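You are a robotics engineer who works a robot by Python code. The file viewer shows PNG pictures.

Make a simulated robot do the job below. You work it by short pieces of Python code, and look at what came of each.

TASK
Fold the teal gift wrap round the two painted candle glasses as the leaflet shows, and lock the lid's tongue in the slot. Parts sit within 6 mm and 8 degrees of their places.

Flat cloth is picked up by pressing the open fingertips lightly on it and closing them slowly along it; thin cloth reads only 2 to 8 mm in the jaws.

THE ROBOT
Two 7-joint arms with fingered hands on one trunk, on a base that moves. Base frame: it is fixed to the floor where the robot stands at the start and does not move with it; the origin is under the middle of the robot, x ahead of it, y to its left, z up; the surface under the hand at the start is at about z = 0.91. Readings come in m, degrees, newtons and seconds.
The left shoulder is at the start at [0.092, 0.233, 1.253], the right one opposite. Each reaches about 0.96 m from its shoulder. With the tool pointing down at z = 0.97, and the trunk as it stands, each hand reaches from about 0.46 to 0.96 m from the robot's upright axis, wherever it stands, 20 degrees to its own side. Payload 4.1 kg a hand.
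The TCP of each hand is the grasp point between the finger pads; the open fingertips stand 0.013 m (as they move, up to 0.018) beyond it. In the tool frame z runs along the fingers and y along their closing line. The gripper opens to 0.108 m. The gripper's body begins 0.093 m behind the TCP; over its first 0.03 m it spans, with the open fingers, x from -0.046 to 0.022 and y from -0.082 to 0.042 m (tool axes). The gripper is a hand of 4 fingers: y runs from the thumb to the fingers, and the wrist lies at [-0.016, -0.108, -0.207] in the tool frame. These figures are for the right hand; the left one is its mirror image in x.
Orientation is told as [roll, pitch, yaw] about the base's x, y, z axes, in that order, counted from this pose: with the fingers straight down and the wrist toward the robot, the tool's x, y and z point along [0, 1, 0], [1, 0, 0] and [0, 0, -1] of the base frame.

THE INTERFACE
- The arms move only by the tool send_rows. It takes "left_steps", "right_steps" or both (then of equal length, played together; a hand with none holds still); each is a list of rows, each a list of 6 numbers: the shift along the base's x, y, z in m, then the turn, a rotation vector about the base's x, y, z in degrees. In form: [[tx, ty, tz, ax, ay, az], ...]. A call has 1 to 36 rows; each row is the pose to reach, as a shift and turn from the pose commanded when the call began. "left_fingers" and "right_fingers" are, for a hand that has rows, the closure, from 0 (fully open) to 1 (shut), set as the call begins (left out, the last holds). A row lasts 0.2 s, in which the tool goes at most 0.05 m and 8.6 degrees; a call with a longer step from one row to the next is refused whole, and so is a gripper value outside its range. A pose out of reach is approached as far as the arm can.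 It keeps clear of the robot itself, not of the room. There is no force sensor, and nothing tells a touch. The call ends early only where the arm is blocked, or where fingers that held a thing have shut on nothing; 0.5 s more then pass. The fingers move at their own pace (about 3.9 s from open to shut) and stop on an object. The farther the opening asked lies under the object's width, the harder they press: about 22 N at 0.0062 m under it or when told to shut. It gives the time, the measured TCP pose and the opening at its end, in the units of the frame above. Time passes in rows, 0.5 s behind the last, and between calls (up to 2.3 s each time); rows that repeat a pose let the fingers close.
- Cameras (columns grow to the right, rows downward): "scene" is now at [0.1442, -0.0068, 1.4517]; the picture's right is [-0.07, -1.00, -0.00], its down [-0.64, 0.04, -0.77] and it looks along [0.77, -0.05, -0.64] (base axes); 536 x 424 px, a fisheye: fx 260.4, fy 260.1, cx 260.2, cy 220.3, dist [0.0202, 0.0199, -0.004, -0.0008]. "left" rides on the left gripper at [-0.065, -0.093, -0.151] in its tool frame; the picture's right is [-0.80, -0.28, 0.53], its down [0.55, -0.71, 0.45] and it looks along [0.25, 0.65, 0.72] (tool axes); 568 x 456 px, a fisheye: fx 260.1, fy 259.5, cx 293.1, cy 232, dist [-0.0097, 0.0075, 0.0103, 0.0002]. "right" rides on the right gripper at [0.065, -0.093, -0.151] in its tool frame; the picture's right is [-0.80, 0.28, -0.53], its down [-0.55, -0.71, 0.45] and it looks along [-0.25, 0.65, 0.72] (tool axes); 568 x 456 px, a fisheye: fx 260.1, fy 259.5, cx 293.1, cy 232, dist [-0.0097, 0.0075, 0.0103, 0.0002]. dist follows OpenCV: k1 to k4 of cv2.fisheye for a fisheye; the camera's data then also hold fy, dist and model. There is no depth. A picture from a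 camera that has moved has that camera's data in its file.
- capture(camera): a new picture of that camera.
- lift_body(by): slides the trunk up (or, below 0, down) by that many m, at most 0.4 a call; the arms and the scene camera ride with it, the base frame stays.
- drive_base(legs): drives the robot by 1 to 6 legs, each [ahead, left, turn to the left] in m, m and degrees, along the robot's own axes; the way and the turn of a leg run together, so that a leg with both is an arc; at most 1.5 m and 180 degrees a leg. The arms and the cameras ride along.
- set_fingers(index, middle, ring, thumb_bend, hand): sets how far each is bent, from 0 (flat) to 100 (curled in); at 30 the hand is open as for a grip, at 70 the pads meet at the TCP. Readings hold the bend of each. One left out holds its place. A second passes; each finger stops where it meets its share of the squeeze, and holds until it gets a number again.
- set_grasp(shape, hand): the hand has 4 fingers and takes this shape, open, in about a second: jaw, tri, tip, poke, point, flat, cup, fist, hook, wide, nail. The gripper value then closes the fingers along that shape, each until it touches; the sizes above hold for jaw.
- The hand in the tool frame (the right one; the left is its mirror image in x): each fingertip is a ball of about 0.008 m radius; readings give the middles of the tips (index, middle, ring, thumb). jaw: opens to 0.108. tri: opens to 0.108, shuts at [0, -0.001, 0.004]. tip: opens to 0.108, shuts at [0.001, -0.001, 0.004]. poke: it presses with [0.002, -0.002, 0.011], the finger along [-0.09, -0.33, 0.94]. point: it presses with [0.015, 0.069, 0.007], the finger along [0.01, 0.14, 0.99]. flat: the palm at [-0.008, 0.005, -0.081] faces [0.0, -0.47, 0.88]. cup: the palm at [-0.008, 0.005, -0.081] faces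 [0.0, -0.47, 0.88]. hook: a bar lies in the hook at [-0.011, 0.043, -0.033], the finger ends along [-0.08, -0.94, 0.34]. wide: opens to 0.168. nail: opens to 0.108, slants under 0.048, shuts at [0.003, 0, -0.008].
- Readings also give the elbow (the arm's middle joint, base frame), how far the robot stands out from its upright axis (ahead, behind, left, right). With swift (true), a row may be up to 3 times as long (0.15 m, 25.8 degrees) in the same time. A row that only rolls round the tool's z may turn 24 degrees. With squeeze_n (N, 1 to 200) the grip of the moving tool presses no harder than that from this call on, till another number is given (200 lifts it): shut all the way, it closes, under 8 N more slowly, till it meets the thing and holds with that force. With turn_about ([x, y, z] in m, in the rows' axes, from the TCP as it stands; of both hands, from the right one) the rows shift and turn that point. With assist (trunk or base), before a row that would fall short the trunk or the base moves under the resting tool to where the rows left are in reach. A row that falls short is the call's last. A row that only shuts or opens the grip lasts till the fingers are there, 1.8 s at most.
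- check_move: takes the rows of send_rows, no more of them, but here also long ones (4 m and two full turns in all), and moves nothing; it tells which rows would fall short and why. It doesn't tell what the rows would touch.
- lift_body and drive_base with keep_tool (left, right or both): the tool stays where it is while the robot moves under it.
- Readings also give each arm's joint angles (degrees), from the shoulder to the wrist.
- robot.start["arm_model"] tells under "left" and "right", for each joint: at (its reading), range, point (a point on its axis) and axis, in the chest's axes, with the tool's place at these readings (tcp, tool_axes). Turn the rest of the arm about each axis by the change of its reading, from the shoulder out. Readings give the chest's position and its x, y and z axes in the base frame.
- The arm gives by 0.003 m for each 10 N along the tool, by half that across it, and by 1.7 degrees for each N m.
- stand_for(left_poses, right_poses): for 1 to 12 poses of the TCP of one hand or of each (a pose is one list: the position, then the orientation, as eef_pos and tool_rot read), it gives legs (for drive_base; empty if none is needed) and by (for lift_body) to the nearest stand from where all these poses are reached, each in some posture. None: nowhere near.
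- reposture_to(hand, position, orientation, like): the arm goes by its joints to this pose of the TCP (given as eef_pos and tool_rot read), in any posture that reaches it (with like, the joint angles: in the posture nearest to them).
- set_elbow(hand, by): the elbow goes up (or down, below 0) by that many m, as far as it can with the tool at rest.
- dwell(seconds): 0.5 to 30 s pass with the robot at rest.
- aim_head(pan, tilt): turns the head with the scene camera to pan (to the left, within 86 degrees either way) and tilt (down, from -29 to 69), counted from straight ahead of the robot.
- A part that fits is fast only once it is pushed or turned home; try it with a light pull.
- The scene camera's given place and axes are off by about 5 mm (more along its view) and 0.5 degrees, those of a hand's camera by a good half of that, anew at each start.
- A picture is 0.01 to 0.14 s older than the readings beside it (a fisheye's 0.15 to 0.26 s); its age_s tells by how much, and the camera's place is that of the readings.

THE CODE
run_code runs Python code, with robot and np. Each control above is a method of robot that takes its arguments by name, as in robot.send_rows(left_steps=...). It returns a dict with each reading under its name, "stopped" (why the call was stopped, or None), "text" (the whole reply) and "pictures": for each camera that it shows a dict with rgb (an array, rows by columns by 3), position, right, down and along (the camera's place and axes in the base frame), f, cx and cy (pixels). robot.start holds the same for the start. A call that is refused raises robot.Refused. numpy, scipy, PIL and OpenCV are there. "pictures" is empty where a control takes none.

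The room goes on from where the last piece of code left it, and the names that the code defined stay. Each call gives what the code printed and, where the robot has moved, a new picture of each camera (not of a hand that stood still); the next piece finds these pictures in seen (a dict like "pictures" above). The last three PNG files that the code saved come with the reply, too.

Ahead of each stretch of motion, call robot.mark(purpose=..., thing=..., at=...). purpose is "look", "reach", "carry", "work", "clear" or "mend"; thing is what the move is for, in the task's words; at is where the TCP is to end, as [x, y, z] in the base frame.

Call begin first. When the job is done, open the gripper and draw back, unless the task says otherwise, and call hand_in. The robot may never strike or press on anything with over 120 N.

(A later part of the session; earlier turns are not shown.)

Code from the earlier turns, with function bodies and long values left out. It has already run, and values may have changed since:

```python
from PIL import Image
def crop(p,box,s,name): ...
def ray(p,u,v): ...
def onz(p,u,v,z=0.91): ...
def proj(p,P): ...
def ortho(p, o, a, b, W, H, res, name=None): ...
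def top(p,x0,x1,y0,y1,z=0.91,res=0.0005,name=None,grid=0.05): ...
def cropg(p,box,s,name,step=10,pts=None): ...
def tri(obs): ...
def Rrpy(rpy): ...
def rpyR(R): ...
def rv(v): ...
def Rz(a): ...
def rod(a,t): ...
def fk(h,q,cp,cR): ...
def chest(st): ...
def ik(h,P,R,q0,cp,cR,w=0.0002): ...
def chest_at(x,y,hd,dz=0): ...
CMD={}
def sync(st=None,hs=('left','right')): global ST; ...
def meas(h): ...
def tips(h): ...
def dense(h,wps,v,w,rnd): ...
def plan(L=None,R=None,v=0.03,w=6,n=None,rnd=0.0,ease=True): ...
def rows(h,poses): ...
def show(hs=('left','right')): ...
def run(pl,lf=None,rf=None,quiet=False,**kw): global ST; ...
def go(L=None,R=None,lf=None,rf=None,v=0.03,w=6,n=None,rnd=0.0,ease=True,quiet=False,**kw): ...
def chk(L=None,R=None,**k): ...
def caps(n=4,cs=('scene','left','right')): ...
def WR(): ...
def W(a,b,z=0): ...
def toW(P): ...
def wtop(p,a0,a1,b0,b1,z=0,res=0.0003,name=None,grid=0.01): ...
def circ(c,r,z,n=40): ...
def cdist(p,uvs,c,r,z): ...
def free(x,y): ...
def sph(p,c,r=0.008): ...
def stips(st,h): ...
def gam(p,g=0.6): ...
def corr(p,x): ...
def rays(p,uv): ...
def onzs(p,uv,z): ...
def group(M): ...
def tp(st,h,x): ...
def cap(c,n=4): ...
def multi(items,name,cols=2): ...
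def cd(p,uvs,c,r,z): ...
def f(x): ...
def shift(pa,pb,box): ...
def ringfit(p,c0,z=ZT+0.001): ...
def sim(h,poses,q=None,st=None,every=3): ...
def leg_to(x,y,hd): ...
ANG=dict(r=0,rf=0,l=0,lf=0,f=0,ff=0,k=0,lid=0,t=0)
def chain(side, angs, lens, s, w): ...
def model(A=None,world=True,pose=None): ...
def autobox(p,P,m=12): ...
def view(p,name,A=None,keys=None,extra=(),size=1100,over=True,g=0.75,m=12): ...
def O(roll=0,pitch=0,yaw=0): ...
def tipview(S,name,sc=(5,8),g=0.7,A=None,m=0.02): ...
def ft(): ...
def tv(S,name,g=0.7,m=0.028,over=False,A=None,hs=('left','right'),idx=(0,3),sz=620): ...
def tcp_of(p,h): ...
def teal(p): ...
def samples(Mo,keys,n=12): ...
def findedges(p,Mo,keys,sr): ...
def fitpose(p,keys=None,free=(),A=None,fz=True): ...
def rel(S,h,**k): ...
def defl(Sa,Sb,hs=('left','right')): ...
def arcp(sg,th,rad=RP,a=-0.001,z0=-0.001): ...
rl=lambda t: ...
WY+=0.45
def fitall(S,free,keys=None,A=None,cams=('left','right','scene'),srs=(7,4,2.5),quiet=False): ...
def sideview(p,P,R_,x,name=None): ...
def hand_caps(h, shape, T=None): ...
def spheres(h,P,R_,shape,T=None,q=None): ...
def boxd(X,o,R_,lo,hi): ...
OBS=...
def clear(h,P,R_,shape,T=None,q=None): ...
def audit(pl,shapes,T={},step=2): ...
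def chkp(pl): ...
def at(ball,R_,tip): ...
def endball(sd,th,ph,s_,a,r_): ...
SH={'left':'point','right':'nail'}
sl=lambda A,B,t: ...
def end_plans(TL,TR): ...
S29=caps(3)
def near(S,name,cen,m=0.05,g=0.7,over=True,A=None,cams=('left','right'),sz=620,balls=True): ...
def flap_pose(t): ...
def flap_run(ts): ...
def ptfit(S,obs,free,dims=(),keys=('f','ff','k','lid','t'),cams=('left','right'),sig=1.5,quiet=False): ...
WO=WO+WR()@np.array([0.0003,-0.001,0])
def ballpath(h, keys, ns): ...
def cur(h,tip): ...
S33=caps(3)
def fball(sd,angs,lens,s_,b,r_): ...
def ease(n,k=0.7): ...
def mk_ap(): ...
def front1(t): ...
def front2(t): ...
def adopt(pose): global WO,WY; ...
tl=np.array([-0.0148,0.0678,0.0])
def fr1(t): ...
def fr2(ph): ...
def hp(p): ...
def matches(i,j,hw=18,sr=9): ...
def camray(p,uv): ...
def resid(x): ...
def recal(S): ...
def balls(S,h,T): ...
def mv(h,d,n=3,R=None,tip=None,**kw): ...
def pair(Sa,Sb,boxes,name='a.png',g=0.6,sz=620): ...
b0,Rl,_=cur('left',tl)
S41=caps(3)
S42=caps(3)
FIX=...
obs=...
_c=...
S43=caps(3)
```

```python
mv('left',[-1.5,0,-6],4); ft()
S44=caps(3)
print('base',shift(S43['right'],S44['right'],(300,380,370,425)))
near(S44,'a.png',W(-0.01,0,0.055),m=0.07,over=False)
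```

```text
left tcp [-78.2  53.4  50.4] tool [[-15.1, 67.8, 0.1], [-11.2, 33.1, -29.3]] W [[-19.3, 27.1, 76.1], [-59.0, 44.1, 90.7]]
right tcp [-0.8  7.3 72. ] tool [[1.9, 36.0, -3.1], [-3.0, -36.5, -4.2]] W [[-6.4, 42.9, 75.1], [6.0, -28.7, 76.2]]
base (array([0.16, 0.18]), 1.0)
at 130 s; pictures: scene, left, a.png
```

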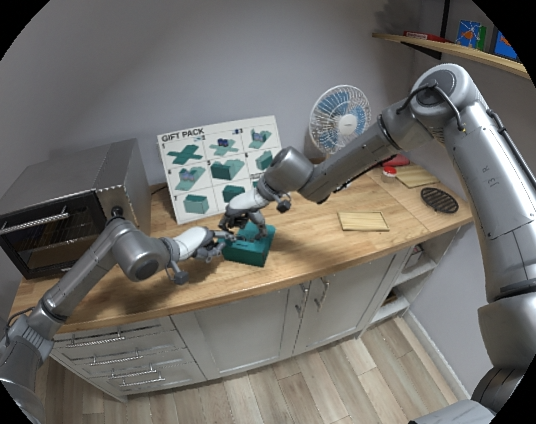

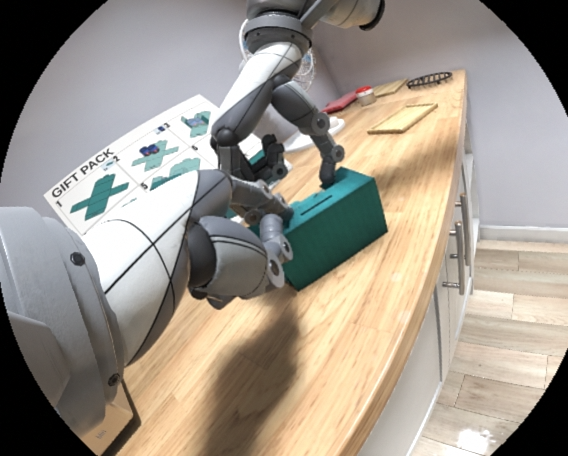

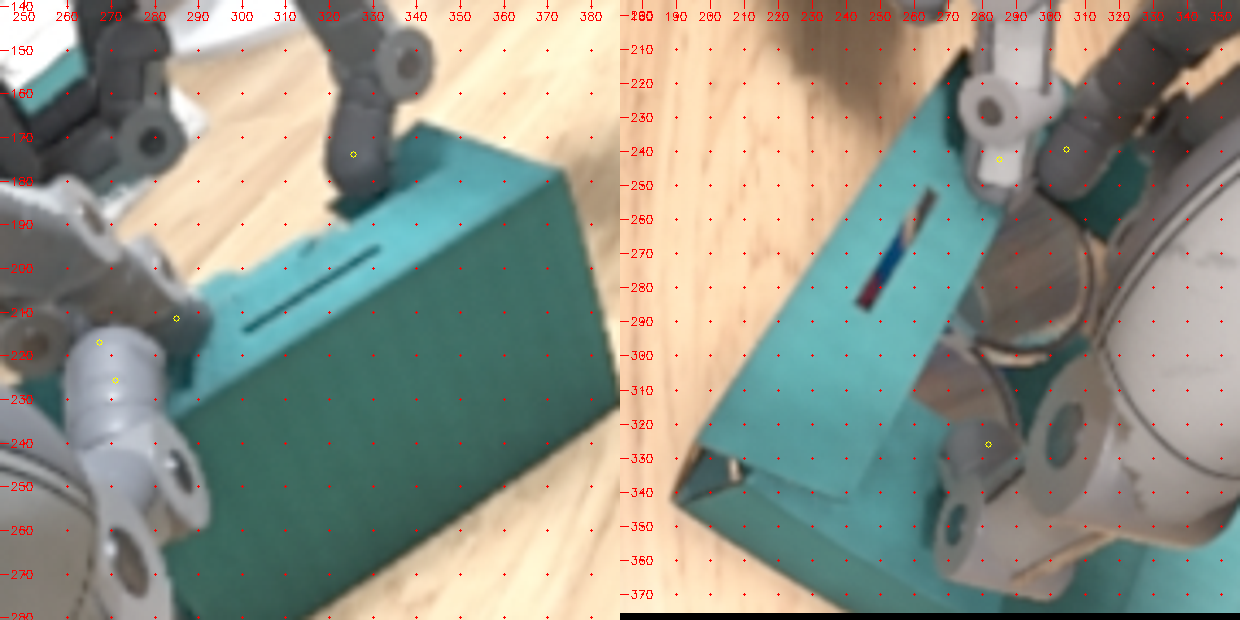

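```python
S44=caps(4)
obs=FIX+[('left','f',3,(387,231)),('left','ff',3,(374,177.7)),('right','ff',2,(239.5,343)),('right','ff',3,(196,325.3)),('right','ff',0,(274.5,210))]
ANG.update(f=81,ff=92)
for i in range(2):
    res,pose,_c=ptfit(S44,obs,('r','f','ff'),keys=(),quiet=i<1); ANG.update(res); adopt(pose)
print('edge',toW(model()['ff'][1])*1000,'cmd ball',toW(cur('left',tl)[0])*1000)
cropg(gam(S44['right'],0.6),(180,195,340,390),6,'a.png')
cropg(gam(S44['left'],0.6),(240,150,395,295),7,'b.png',pts=[model(pose=np.r_[_c[0]/1000,0])[k] for k in('slot','ff')])
cropg(gam(S44['scene'],0.6),(205,210,290,280),11,'c.png',pts=[model()[k] for k in('l','lf','ff')])
```

```text
{'r': 89.6, 'f': 81.1, 'ff': 96.3} {} pose [ 0.   0.  -0.2 -0. ] cam [-0.6  0.9 -0.7  0.6 -0.9 -0.8] res [-0.1 -0.3  0.1  0.1  0.7  0.7 -0.8 -0.3  0.2  0.3 -0.3 -0.1 -0.1  0.1
  0.3 -1.2 -0.2  0.3  0.2  1.  -0.1 -0.4  0.2 -1.3]
edge [-11.111   51.      69.6466] cmd ball [-19.0406  26.6638  73.5   ]
at 130 s; pictures: a.png, b.png, c.png
```

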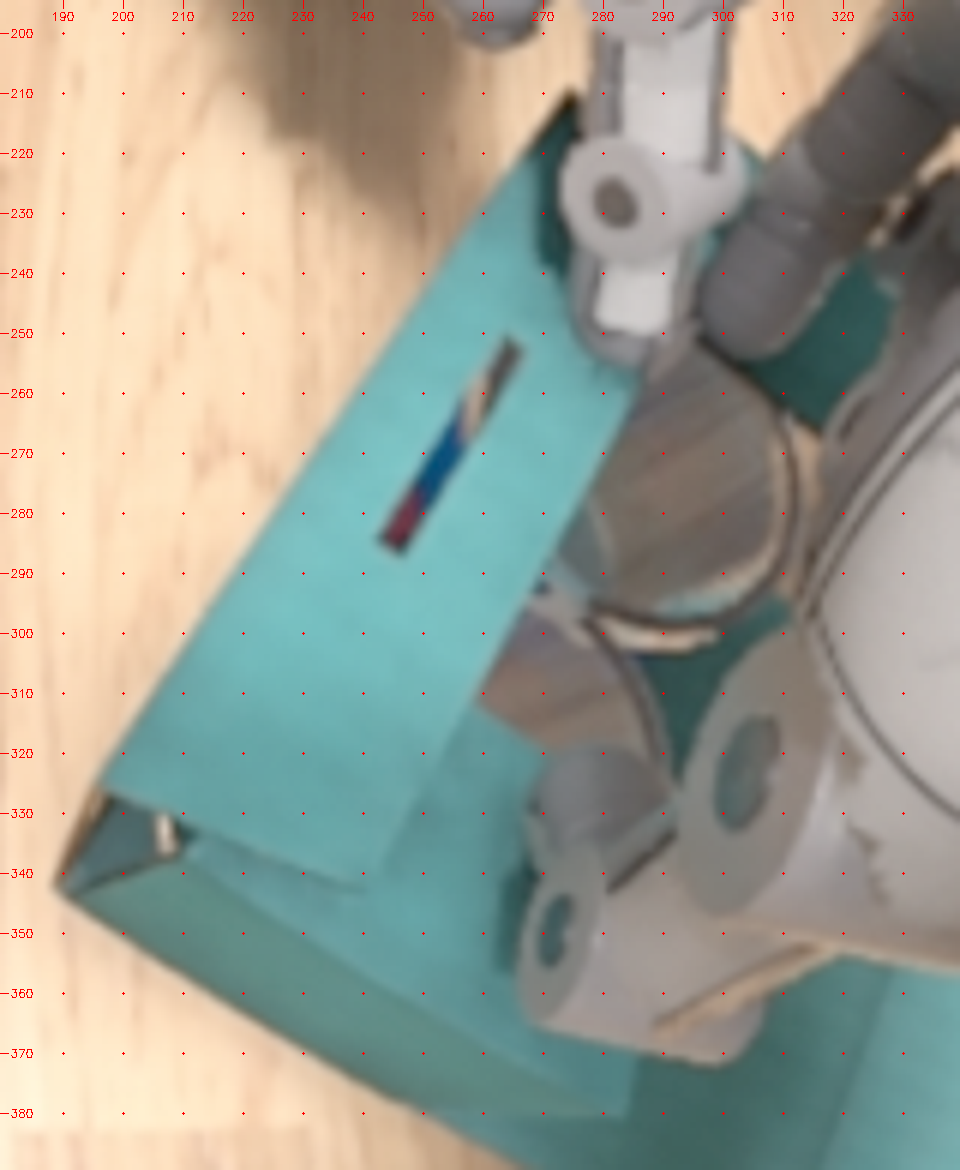

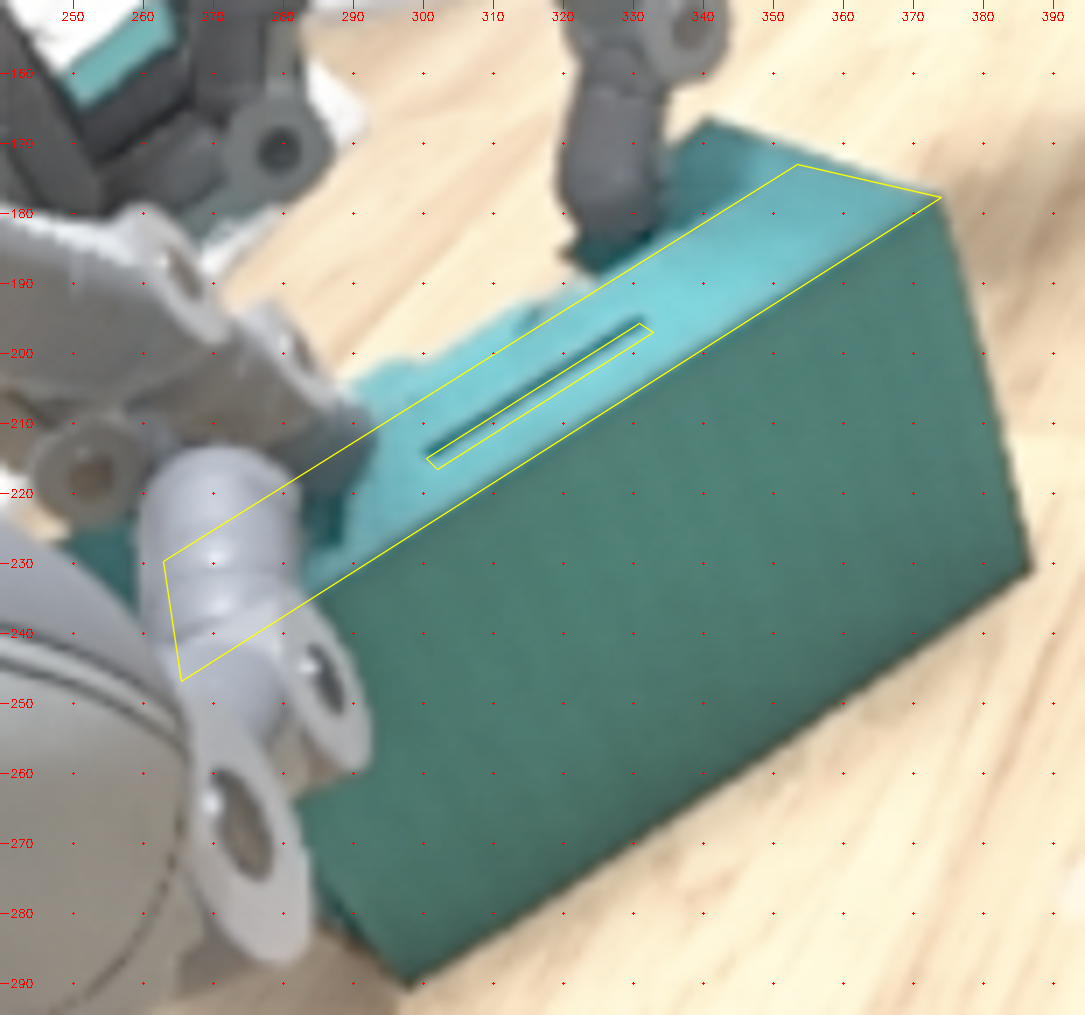

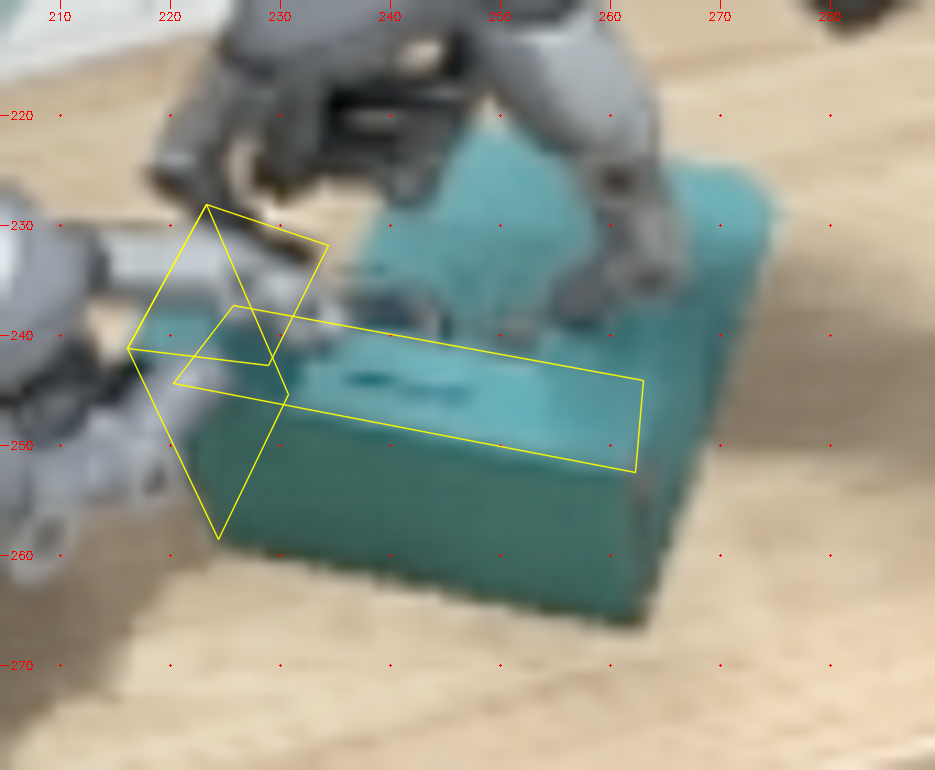

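```python
tr=np.array([-0.003,-0.0365,-0.0045])
bR,RR_,_=cur('right',tr); OH=O(0,-12,58)
pR=ballpath('right',[(bR,RR_,tr),(bR+WR()@np.array([0.001,0,0.005]),RR_,tr),(bR+WR()@np.array([0.002,-0.002,0.014]),sl(RR_,OH,0.4),tr),(W(-0.019,-0.04,0.089),OH,tr)],[2,3,5])
bL=cur('left',tl)[0]
pL=[CMD['left']]*4+[at(bL+WR()@np.array([0.0098,0,0.0003])*t,Rl,tl) for t in ease(6)]
pl={'left':pL,'right':pR}; audit(pl,SH,step=1)
if chkp(pl):
    robot.mark(purpose='work',thing='front wall of the gift wrap',at=list(map(float,pL[-1][0])))
    run(pl); ft(); S45=caps(3); ANG.update(f=89.5,ff=88,l=75,lf=97,r=89.5,rf=89)
    near(S45,'a.png',W(0,0,0.055),m=0.08,over=False); near(S45,'b.png',W(0,0,0.055),m=0.08)
```

```text
{'l:mw': (18, 'wrist', 9), 'l:glass': (10, 'i_tip', 0), 'r:glass': (13, 't_tip', 0), 'hands': (4, 'i_tip', 'i_tip', 0)}
left q end [  34.   45.  -30.  113. -131.   55. -155.] max err 0.0
right q end [ 102.   49. -120.  115.   13.  -29.  106.] max err 0.0
['every row is in reach']
left [0.6881, 0.4243, 0.9599] [-10.8, -20.0, -53.1] err [0.1 1.3 1.8] w 0.1035 [27.0, 99.0, 100.0, 99.0] q [33.1, 45.2, -29.6, 114.1, -132.0, 54.1, -154.7] elb [0.5752, 0.9114, 1.0226]
right [0.6993, 0.3344, 1.0026] [0.1, -12.0, 15.7] err [2.7 0.4 0.9] w 0.0574 [51.0, 93.0, 95.0, 36.0] q [101.0, 48.8, -119.1, 115.0, 13.6, -29.7, 105.7] elb [0.3561, 0.0663, 1.3571]
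t 132.3 base [0.1197, 0.5897, -23.6] out [0.683, 0.289, 0.562, 0.465] chest [0.1219, 0.5888, 1.2305]
left tcp [-69.1  53.9  50.4] tool [[-15.1, 67.8, 0.1], [-11.2, 33.1, -29.3]] W [[-10.3, 27.5, 76.2], [-50.0, 44.6, 90.7]]
right tcp [-0.4 -5.2 93.1] tool [[0.1, 36.7, -2.4], [-3.6, -37.0, -5.3]] W [[18.3, 24.9, 103.1], [-17.2, -38.7, 90.6]]
at 132 s; pictures: scene, right, left, a.png, b.png
```

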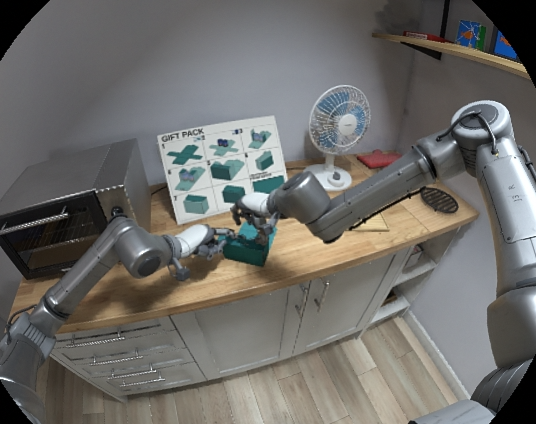

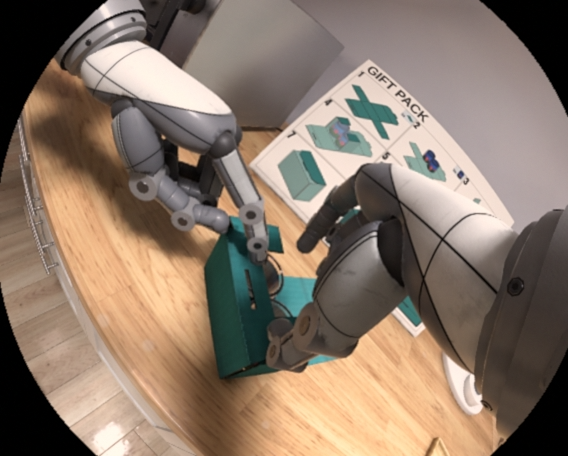

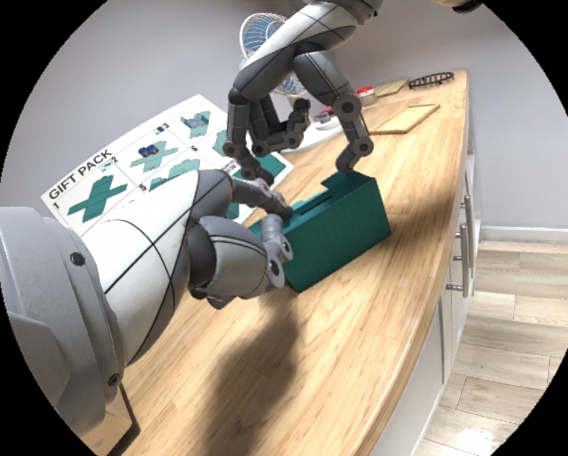

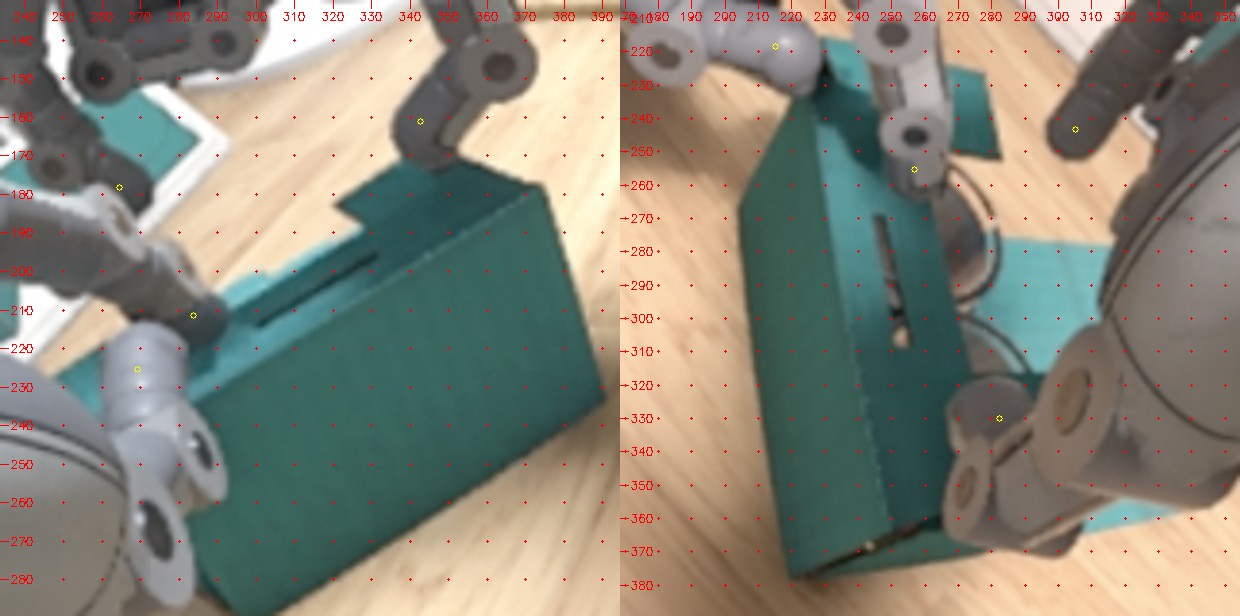

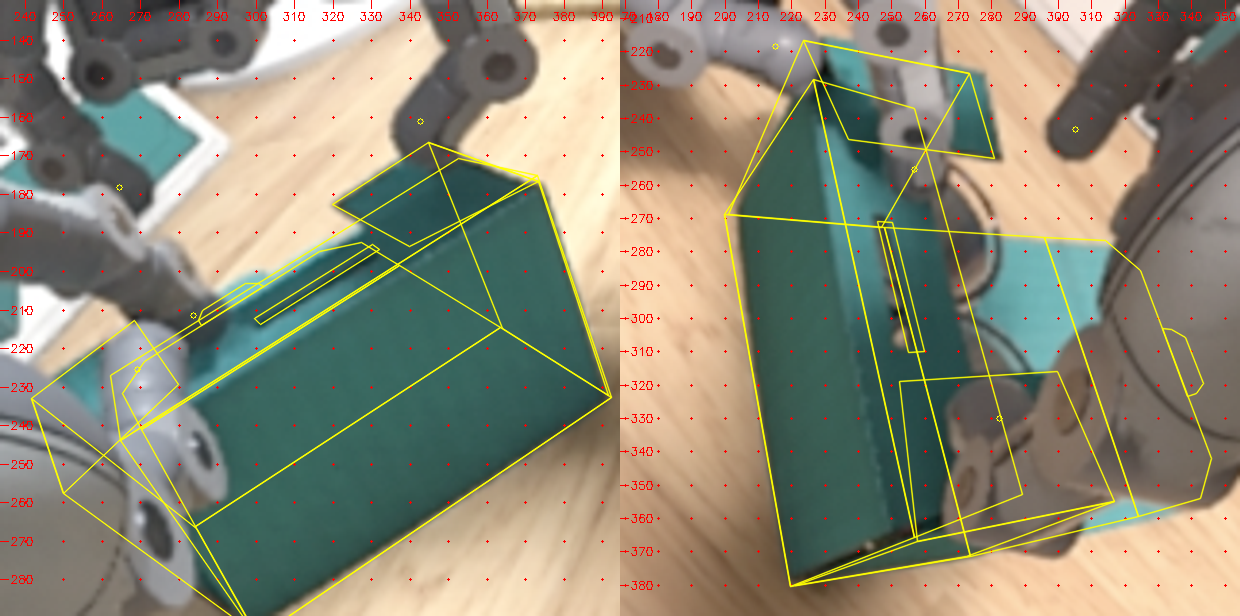

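```python
S45=caps(4)
obs=[('left','f',3,(391,232.5)),('left','ff',3,(375,178)),('left','rf',1,(320,182.7)),('left','f',0,(300,291.5)),('right','f',3,(219.3,378)),('right','f',0,(203.7,267)),('right','ff',3,(250.5,363.5)),('right','lf',0,(277.3,226.5)),('right','lf',1,(283,252.5)),('right','slot',0,(244,268.7)),('right','slot',2,(257,308.7))]
for i in range(2):
    res,pose,_c=ptfit(S45,obs,('l','lf','r','f','ff'),keys=(),quiet=i<1); ANG.update(res); adopt(pose)
print(WO,WY); ft()
multi([(gam(S45['right'],0.6),(40,0,240,160),3),(gam(S45['scene'],0.6),(0,150,200,310),3),(gam(S33['right'],0.6),(290,0,400,120),4.5),(gam(S29['right'],0.6),(70,40,180,160),4.5)],'a.png')
```

```text
{'l': 73.9, 'lf': 100.7, 'r': 90.2, 'f': 85.9, 'ff': 91.0} {} pose [ 0.  -0.  -0.1 -0. ] cam [ 1.3 -1.1 -1.9 -1.3  1.1  0.5] res [ 0.3  0.2 -0.1 -0.8  0.4  0.2 -0.7  0.2  0.2  0.2  0.2  0.4  0.2  0.1
 -0.1  0.   0.   0.  -0.   0.1 -0.4 -0.7]
[0.7055 0.3352 0.9095] -44.40312095312222
left tcp [-74.8  51.5  50.4] tool [[-15.1, 67.8, 0.1], [-11.2, 33.1, -29.3]] W [[-15.0, 27.3, 76.2], [-55.3, 43.0, 90.7]]
right tcp [-3.9 -4.9 93.1] tool [[0.1, 36.7, -2.4], [-3.6, -37.0, -5.3]] W [[13.7, 25.9, 103.1], [-19.3, -39.0, 90.6]]
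at 132 s; pictures: a.png
```

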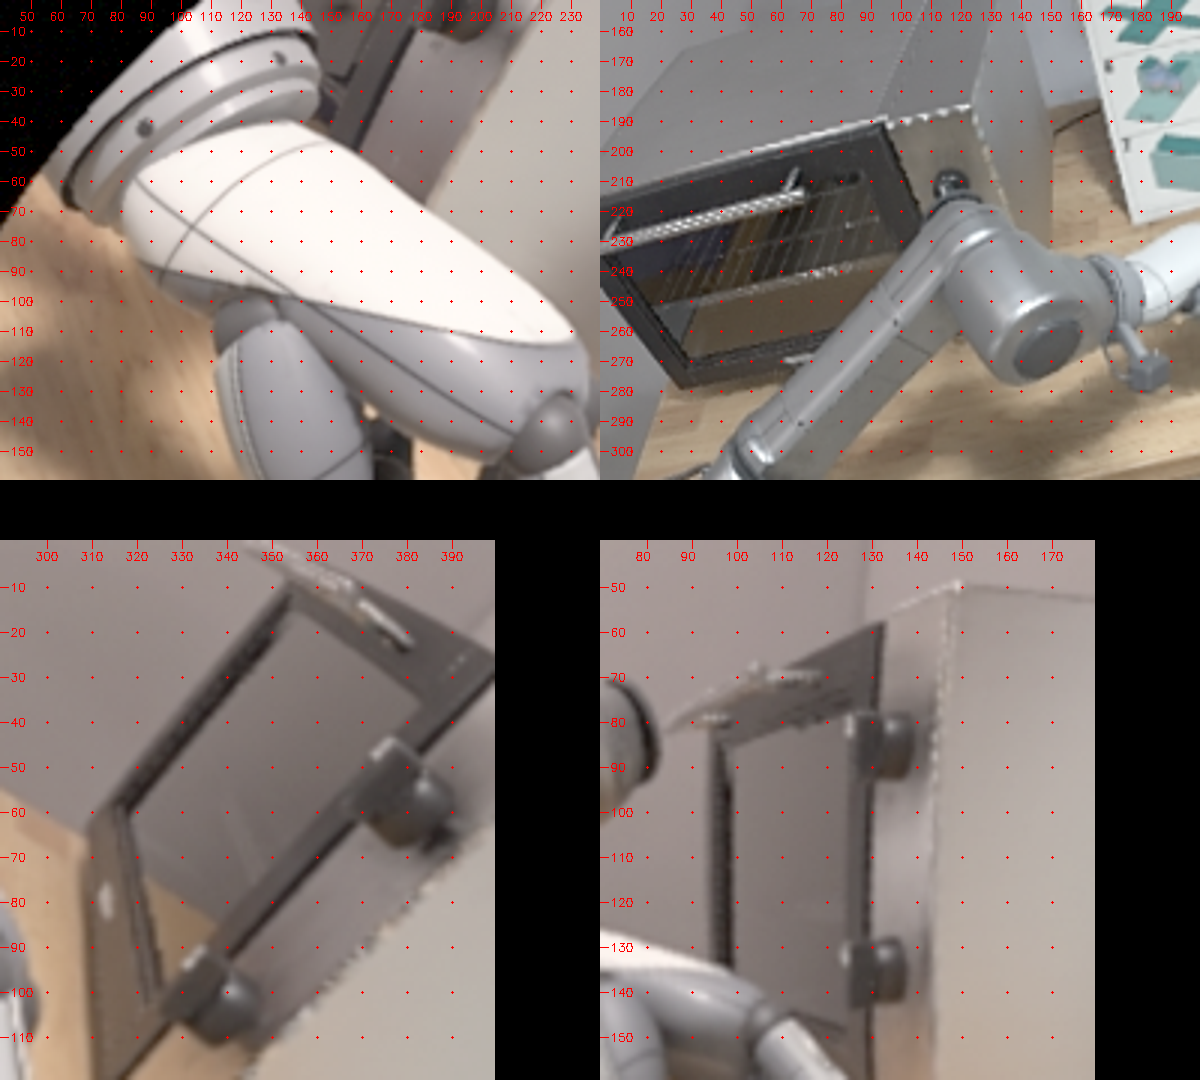

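```python
import inspect
S46=caps(4)
for c in S46: Image.fromarray(gam(S46[c],0.75)['rgb']).resize((S46[c]['rgb'].shape[1]*2,S46[c]['rgb'].shape[0]*2),Image.BICUBIC).save(c+'.png')
show(); ft()
```

```text
left [0.6881, 0.4243, 0.9599] [-10.8, -20.0, -53.1] err [0.1 1.3 1.8] w 0.1035 [27.0, 99.0, 100.0, 99.0] q [33.1, 45.2, -29.6, 114.1, -132.0, 54.1, -154.7] elb [0.5752, 0.9114, 1.0226]
right [0.6993, 0.3344, 1.0026] [0.1, -12.0, 15.7] err [2.7 0.4 0.9] w 0.0574 [51.0, 93.0, 95.0, 36.0] q [101.0, 48.8, -119.1, 115.0, 13.6, -29.7, 105.7] elb [0.3561, 0.0663, 1.3571]
t 132.3 base [0.1197, 0.5897, -23.6] out [0.683, 0.289, 0.562, 0.465] chest [0.1219, 0.5888, 1.2305]
left tcp [-74.8  51.5  50.4] tool [[-15.1, 67.8, 0.1], [-11.2, 33.1, -29.3]] W [[-15.0, 27.3, 76.2], [-55.3, 43.0, 90.7]]
right tcp [-3.9 -4.9 93.1] tool [[0.1, 36.7, -2.4], [-3.6, -37.0, -5.3]] W [[13.7, 25.9, 103.1], [-19.3, -39.0, 90.6]]
at 132 s; pictures: scene.png, left.png, right.png
```

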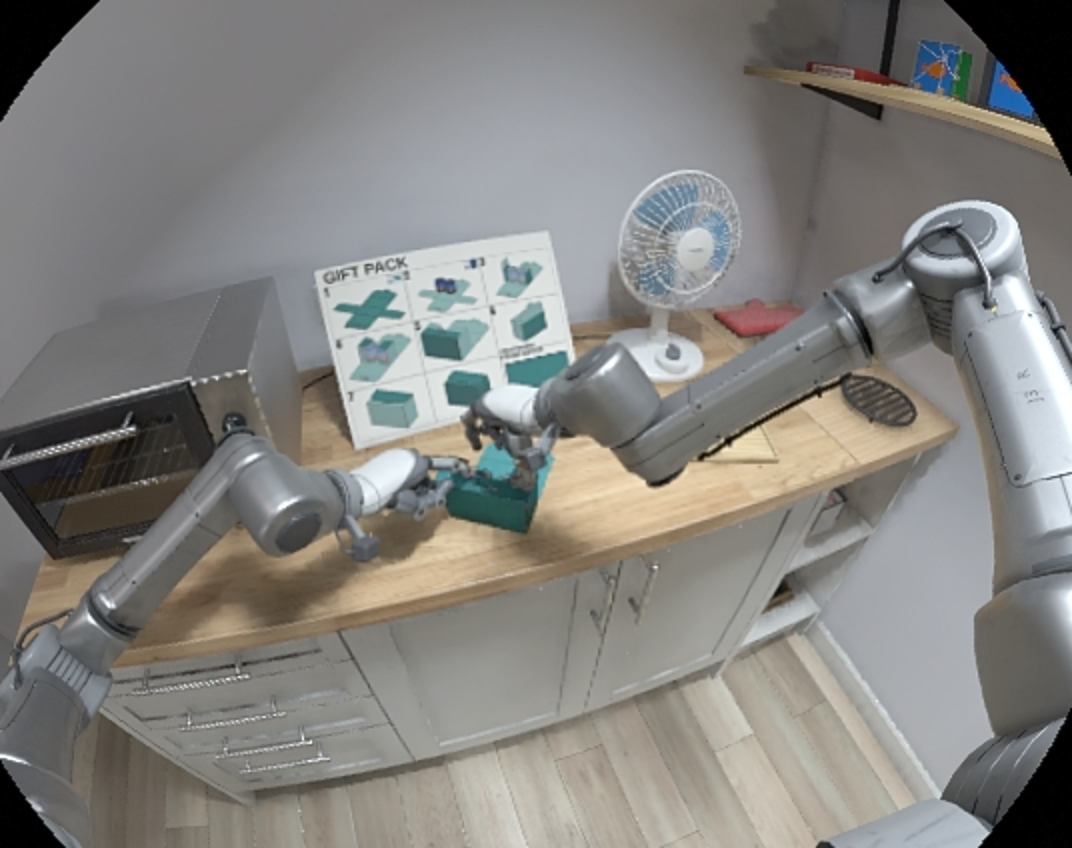

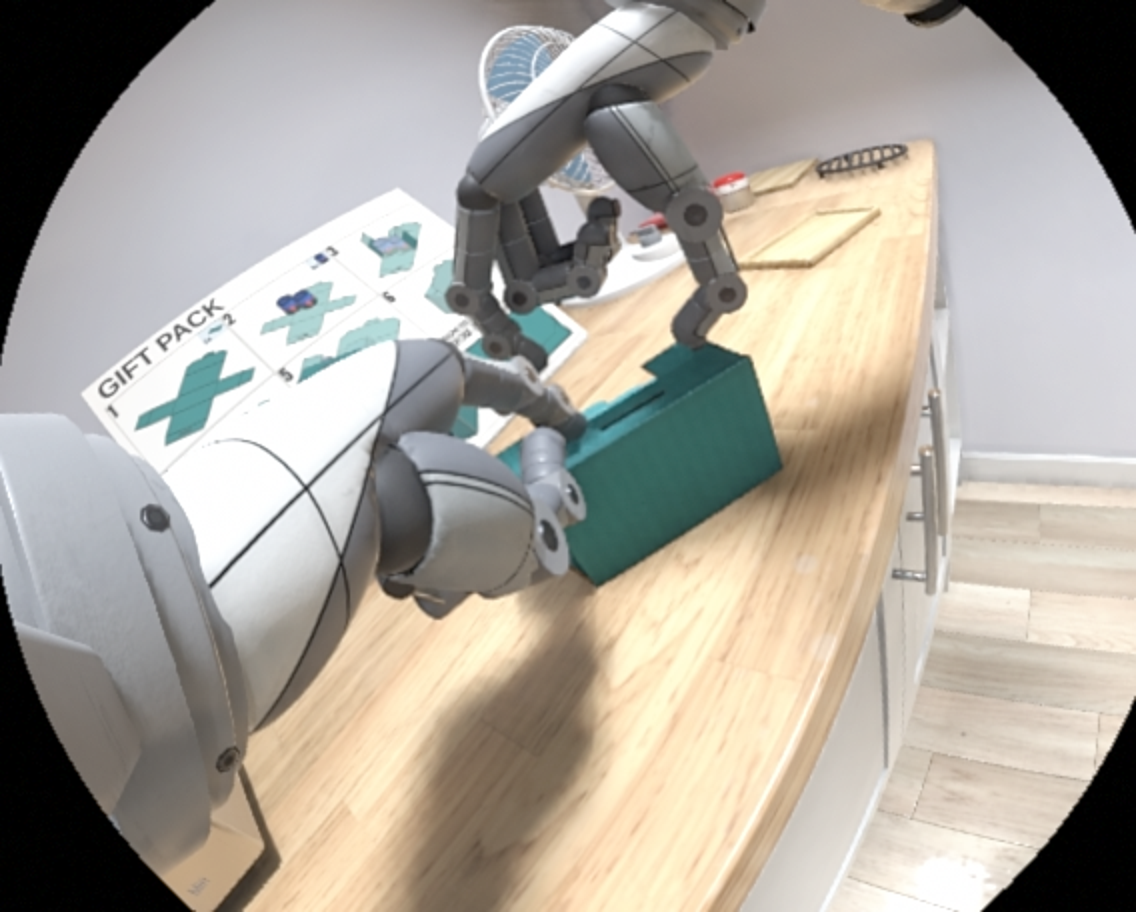

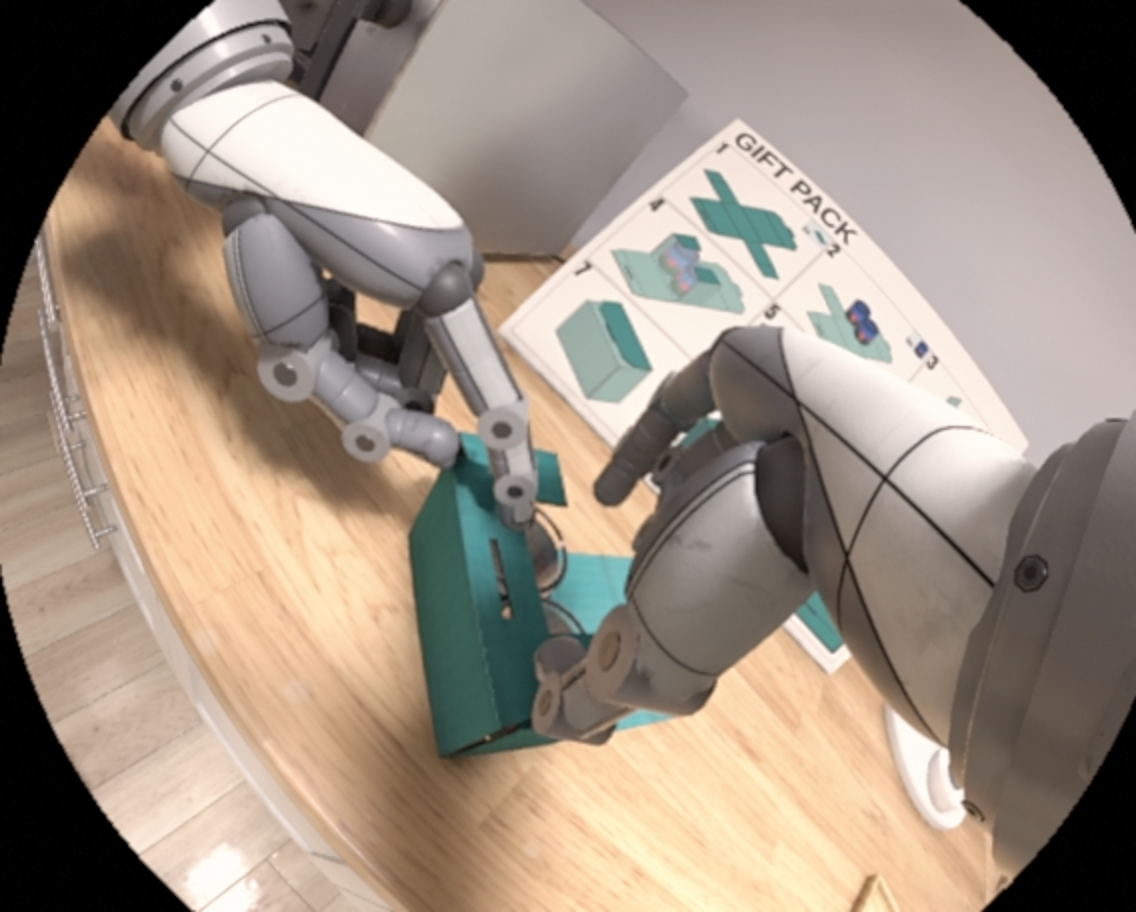

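```python
print(OBS.keys()); print(SH, tl, tr)
bl,Rl_,_=cur('left',tl); br,Rr_,_=cur('right',tr); print((toW(bl)*1000).round(1),(toW(br)*1000).round(1))
print('finger dir',(WR().T@Rl_@np.array([-0.01,0.14,0.99])).round(2))
for rpy in([-10.8,-20,-53.1],[-10.8,-20,-40],[-10.8,-20,-35],[-15,-20,-35],[-15,-15,-30]):
    R2=Rrpy(rpy); print(rpy,'finger',(WR().T@R2@np.array([-0.01,0.14,0.99])).round(2))
    pl={'left':ballpath('left',[(bl,Rl_,tl),(W(-0.012,0.045,0.09),sl(Rl_,R2,0.4),tl),(W(-0.012,0.088,0.08),R2,tl),(W(-0.01,0.088,0.057),R2,tl),(W(-0.01,0.064,0.057),R2,tl)],[3,4,3,4])}
    audit(pl,SH); chkp(pl)
```

```text
dict_keys(['counter', 'mw', 'leaflet', 'tray'])
{'left': 'point', 'right': 'nail'} [-0.0148  0.0678  0.    ] [-0.003  -0.0365 -0.0045]
[-13.9  26.6  73.8] [-21.1 -40.4  89. ]
finger dir [ 0.42 -0.26 -0.87]
[-10.8, -20, -53.1] finger [ 0.43 -0.26 -0.86]
{'l:counter': (50, 'i_tip', 10), 'l:counter2': (53, 'curl', 10), 'l:mw': (-15, 'wrist', 8), 'l:glass': (6, 'i_tip', 13), 'hands': (20, 'i_tip', 'i_tip', 0)}
left q end [  31.   48.  -29.  109. -127.   49. -161.] max err 0.0
['every row is in reach']
[-10.8, -20, -40] finger [ 0.48 -0.16 -0.86]
{'l:counter': (50, 'i_tip', 10), 'l:counter2': (53, 'curl', 10), 'l:mw': (22, 'wrist', 0), 'l:glass': (6, 'i_tip', 13), 'hands': (20, 'i_tip', 'i_tip', 0)}
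left q end [  29.   42.  -27.  118. -147.   62. -142.] max err 0.0
['every row is in reach']
[-10.8, -20, -35] finger [ 0.49 -0.12 -0.86]
{'l:counter': (50, 'i_tip', 10), 'l:counter2': (53, 'curl', 10), 'l:mw': (25, 'wrist', 0), 'l:glass': (6, 'i_tip', 13), 'hands': (20, 'i_tip', 'i_tip', 0)}
left q end [  29.   39.  -27.  121. -154.   68. -136.] max err 0.0
['every row is in reach']
[-15, -20, -35] finger [ 0.5  -0.19 -0.85]
{'l:counter': (49, 'curl', 10), 'l:counter2': (49, 'curl', 10), 'l:mw': (23, 'wrist', 0), 'l:glass': (6, 'i_tip', 13), 'hands': (20, 'i_tip', 'i_tip', 0)}
left q end [  28.   40.  -25.  119. -150.   63. -138.] max err 0.0
['every row is in reach']
[-15, -15, -30] finger [ 0.44 -0.16 -0.88]
{'l:counter': (50, 'elbow', 13), 'l:counter2': (50, 'elbow', 13), 'l:mw': (24, 'wrist', 0), 'l:glass': (6, 'i_tip', 13), 'hands': (20, 'i_tip', 'i_tip', 0)}
left q end [  31.   38.  -26.  120. -151.   74. -131.] max err 0.0
['every row is in reach']
at 132 s; pictures: scene
```

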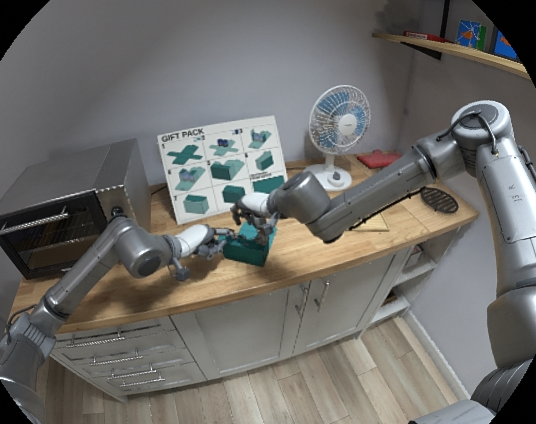

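```python
pl={'left':[at(bl+WR()@np.array([0.0055,0,0])*t,Rl_,tl) for t in ease(4)],
    'right':[at(br+(W(-0.0195,-0.041,0.0805)-br)*t,Rr_,tr) for t in ease(4)]}
audit(pl,SH)
robot.mark(purpose='work',thing='teal gift wrap: front wall and slotted flap',at=list(map(float,pl['right'][-1][0])))
run(pl); ft()
S47=caps(4)
near(S47,'a.png',W(-0.015,0,0.055),m=0.08)
near(S47,'b.png',W(-0.015,0,0.055),m=0.08,over=False,balls=False)
```

```text
{'l:mw': (14, 'wrist', 3), 'l:glass': (10, 'i_tip', 0), 'r:glass': (17, 't_tip', 3), 'hands': (15, 'i_tip', 'i_tip', 3)}
left q end [  34.   44.  -30.  113. -131.   55. -155.] max err 0.0
right q end [ 100.   49. -119.  115.   13.  -29.  106.] max err 0.0
left [0.6922, 0.4189, 0.9599] [-10.8, -20.0, -53.1] err [ 0.3 -0.3  1.8] w 0.1035 [28.0, 99.0, 100.0, 99.0] q [33.7, 44.7, -29.9, 113.3, -132.0, 54.0, -154.8] elb [0.5785, 0.9057, 1.023]
right [0.6987, 0.3349, 0.9933] [0.1, -12.0, 15.8] err [1.4 2.5 0.1] w 0.0574 [51.0, 93.0, 95.0, 36.0] q [99.6, 48.4, -118.7, 114.3, 12.8, -30.0, 105.5] elb [0.3602, 0.0641, 1.3487]
t 133.6 base [0.1197, 0.5897, -23.6] out [0.684, 0.289, 0.559, 0.466] chest [0.122, 0.5889, 1.2305]
left tcp [-68.1  50.5  50.4] tool [[-15.1, 67.8, 0.1], [-11.2, 33.1, -29.3]] W [[-8.3, 26.3, 76.2], [-48.6, 42.0, 90.7]]
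right tcp [-4.7 -4.9 83.8] tool [[0.1, 36.7, -2.4], [-3.6, -37.0, -5.3]] W [[12.8, 25.8, 93.8], [-20.1, -39.1, 81.3]]
at 134 s; pictures: scene, right, left, a.png, b.png
```

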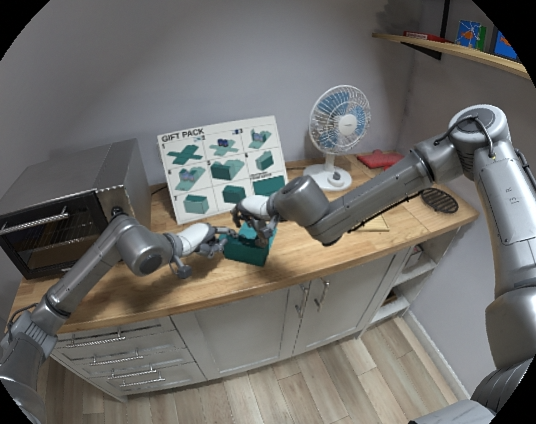

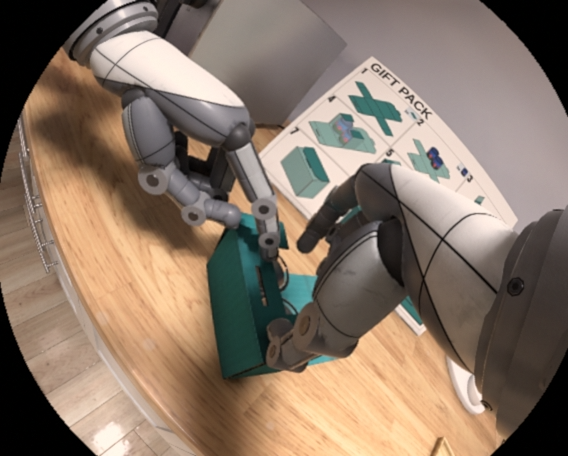

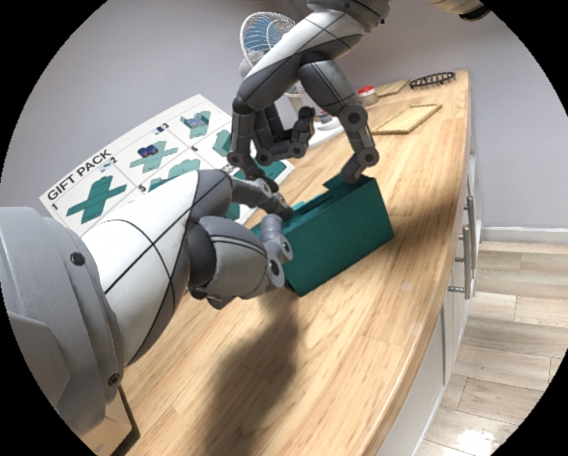

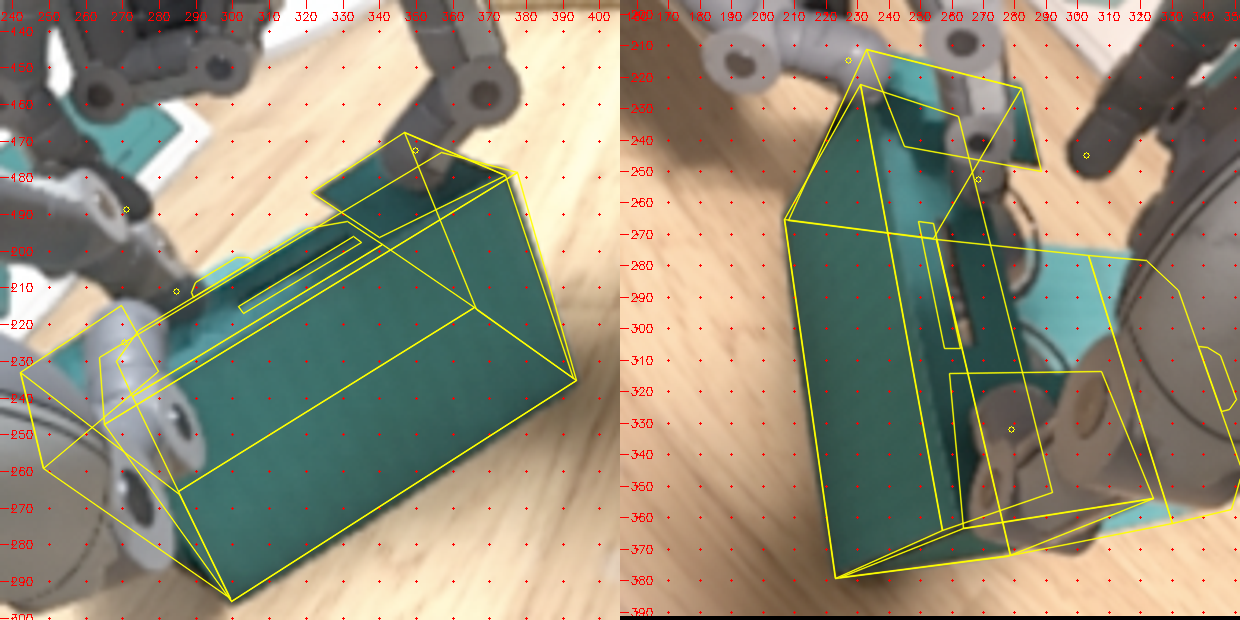

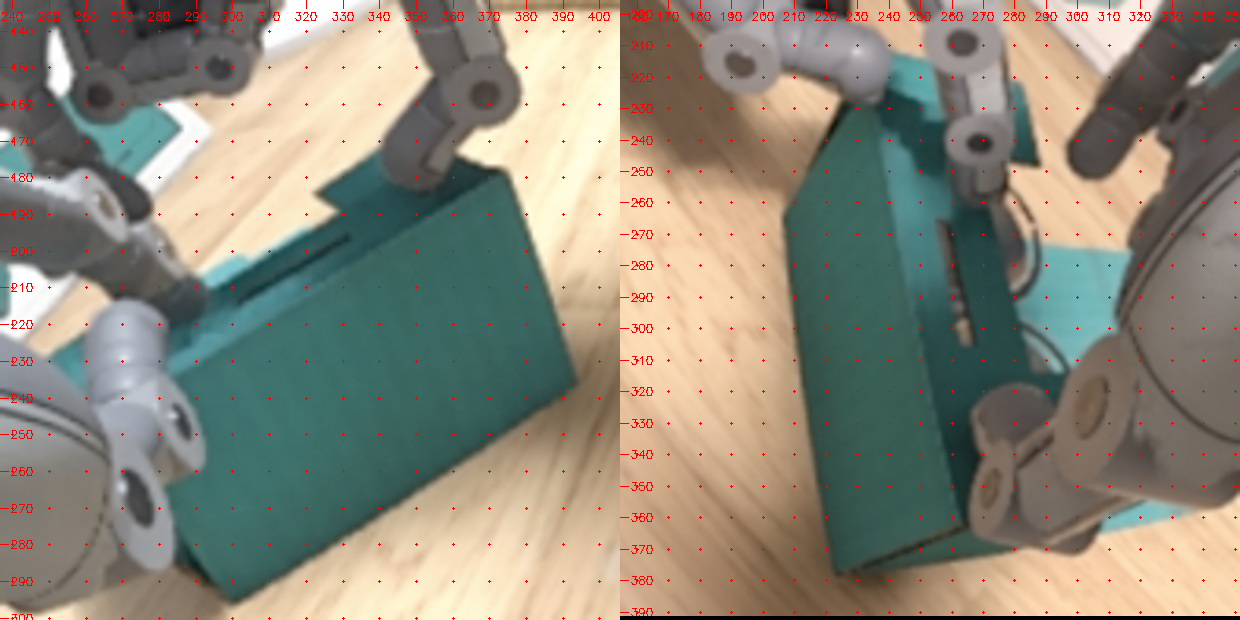

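```python
obs=[('right','f',0,(207,264.5)),('right','f',3,(222.5,378.5)),('right','f',2,(262,362)),('left','f',0,(300,295.5)),('left','f',3,(393.5,236)),('left','f',2,(374.5,178.5))]
for i in range(2):
    res,pose,cam=ptfit(S47,obs,['f','ff'],keys=('f','ff','slot')); ANG.update(res)
br,_,_=cur('right',tr)
pl={'right':ballpath('right',[(br,Rr_,tr),(W(-0.016,-0.041,0.0797),Rr_,tr),(W(-0.0155,-0.041,0.076),Rr_,tr)],[1,2])}
robot.mark(purpose='work',thing='teal gift wrap: hold the slotted flap',at=list(map(float,pl['right'][-1][0])))
run(pl); ft()
S48=caps(4)
near(S48,'b.png',W(-0.015,0,0.055),m=0.08,over=False,balls=False)
```

```text
Traceback (most recent call last):
  File "code95", line 3, in <module>
    res,pose,cam=ptfit(S47,obs,['f','ff'],keys=('f','ff','slot')); ANG.update(res)
                 ~~~~~^^^^^^^^^^^^^^^^^^^^^^^^^^^^^^^^^^^^^^^^^^^
  File "code60", line 9, in ptfit
    ED=[findedges(S[c],mk(x,i),keys,sr if c!='scene' else sr/2+.5) for i,c in enumerate(cams)] if keys else None
        ~~~~~~~~~^^^^^^^^^^^^^^^^^^^^^^^^^^^^^^^^^^^^^^^^^^^^^^^^^
  File "code42", line 20, in findedges
    P,Q,C=samples(Mo,keys); a,b,c=proj(p,P),proj(p,Q),proj(p,C); d=b-a; nrm=np.c_[d[:,1],-d[:,0]]; nrm/=np.linalg.norm(nrm,axis=1)[:,None]+1e-12
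          ~~~~~~~^^^^^^^^^
  File "code42", line 16, in samples
    for e in OUT[k]:
             ~~~^^^
KeyError: 'slot'
at 134 s; pictures: none, as the robot has not moved
```

```python
for i in range(2):
    res,pose,cam=ptfit(S47,obs,['f'],keys=('f',)); ANG.update(res)
br,_,_=cur('right',tr)
pl={'right':ballpath('right',[(br,Rr_,tr),(W(-0.016,-0.041,0.0797),Rr_,tr),(W(-0.0155,-0.041,0.076),Rr_,tr)],[1,2])}
robot.mark(purpose='work',thing='teal gift wrap: hold the slotted flap',at=list(map(float,pl['right'][-1][0])))
run(pl); ft()
S48=caps(4)
near(S48,'b.png',W(-0.015,0,0.055),m=0.08,over=False,balls=False)
```

```text
{'f': 88.4} {} pose [-1.2  0.8  0.1  0.6] cam [ 0.   0.1 -0.3 -0.  -0.1  1.6] res [-0.4  1.2 -0.2 -0.3  0.8 -0.3 -1.5 -0.8  0.3 -0.2 -0.5  0.1]
{'f': 88.4} {} pose [-1.2  0.8  0.1  0.6] cam [ 0.   0.1 -0.3 -0.  -0.1  1.6] res [-0.4  1.2 -0.2 -0.3  0.8 -0.3 -1.5 -0.8  0.3 -0.2 -0.5  0.1]
right [0.7005, 0.3308, 0.9919] [0.1, -11.9, 15.8] err [0.3 1.2 3.2] w 0.0574 [51.0, 93.0, 95.0, 36.0] q [99.4, 48.4, -118.7, 113.6, 13.0, -29.3, 105.2] elb [0.3571, 0.0636, 1.3481]
t 134.2 base [0.1197, 0.5897, -23.6] out [0.687, 0.289, 0.559, 0.466] chest [0.1214, 0.5892, 1.2306]
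left tcp [-68.4  50.5  50.3] tool [[-15.1, 67.8, 0.1], [-11.2, 33.1, -29.3]] W [[-8.5, 26.5, 76.0], [-48.9, 42.0, 90.6]]
right tcp [-0.5 -6.6 82.4] tool [[0.1, 36.7, -2.4], [-3.6, -37.0, -5.3]] W [[17.0, 24.2, 92.3], [-15.9, -40.8, 80.0]]
at 134 s; pictures: scene, right, left, b.png
```

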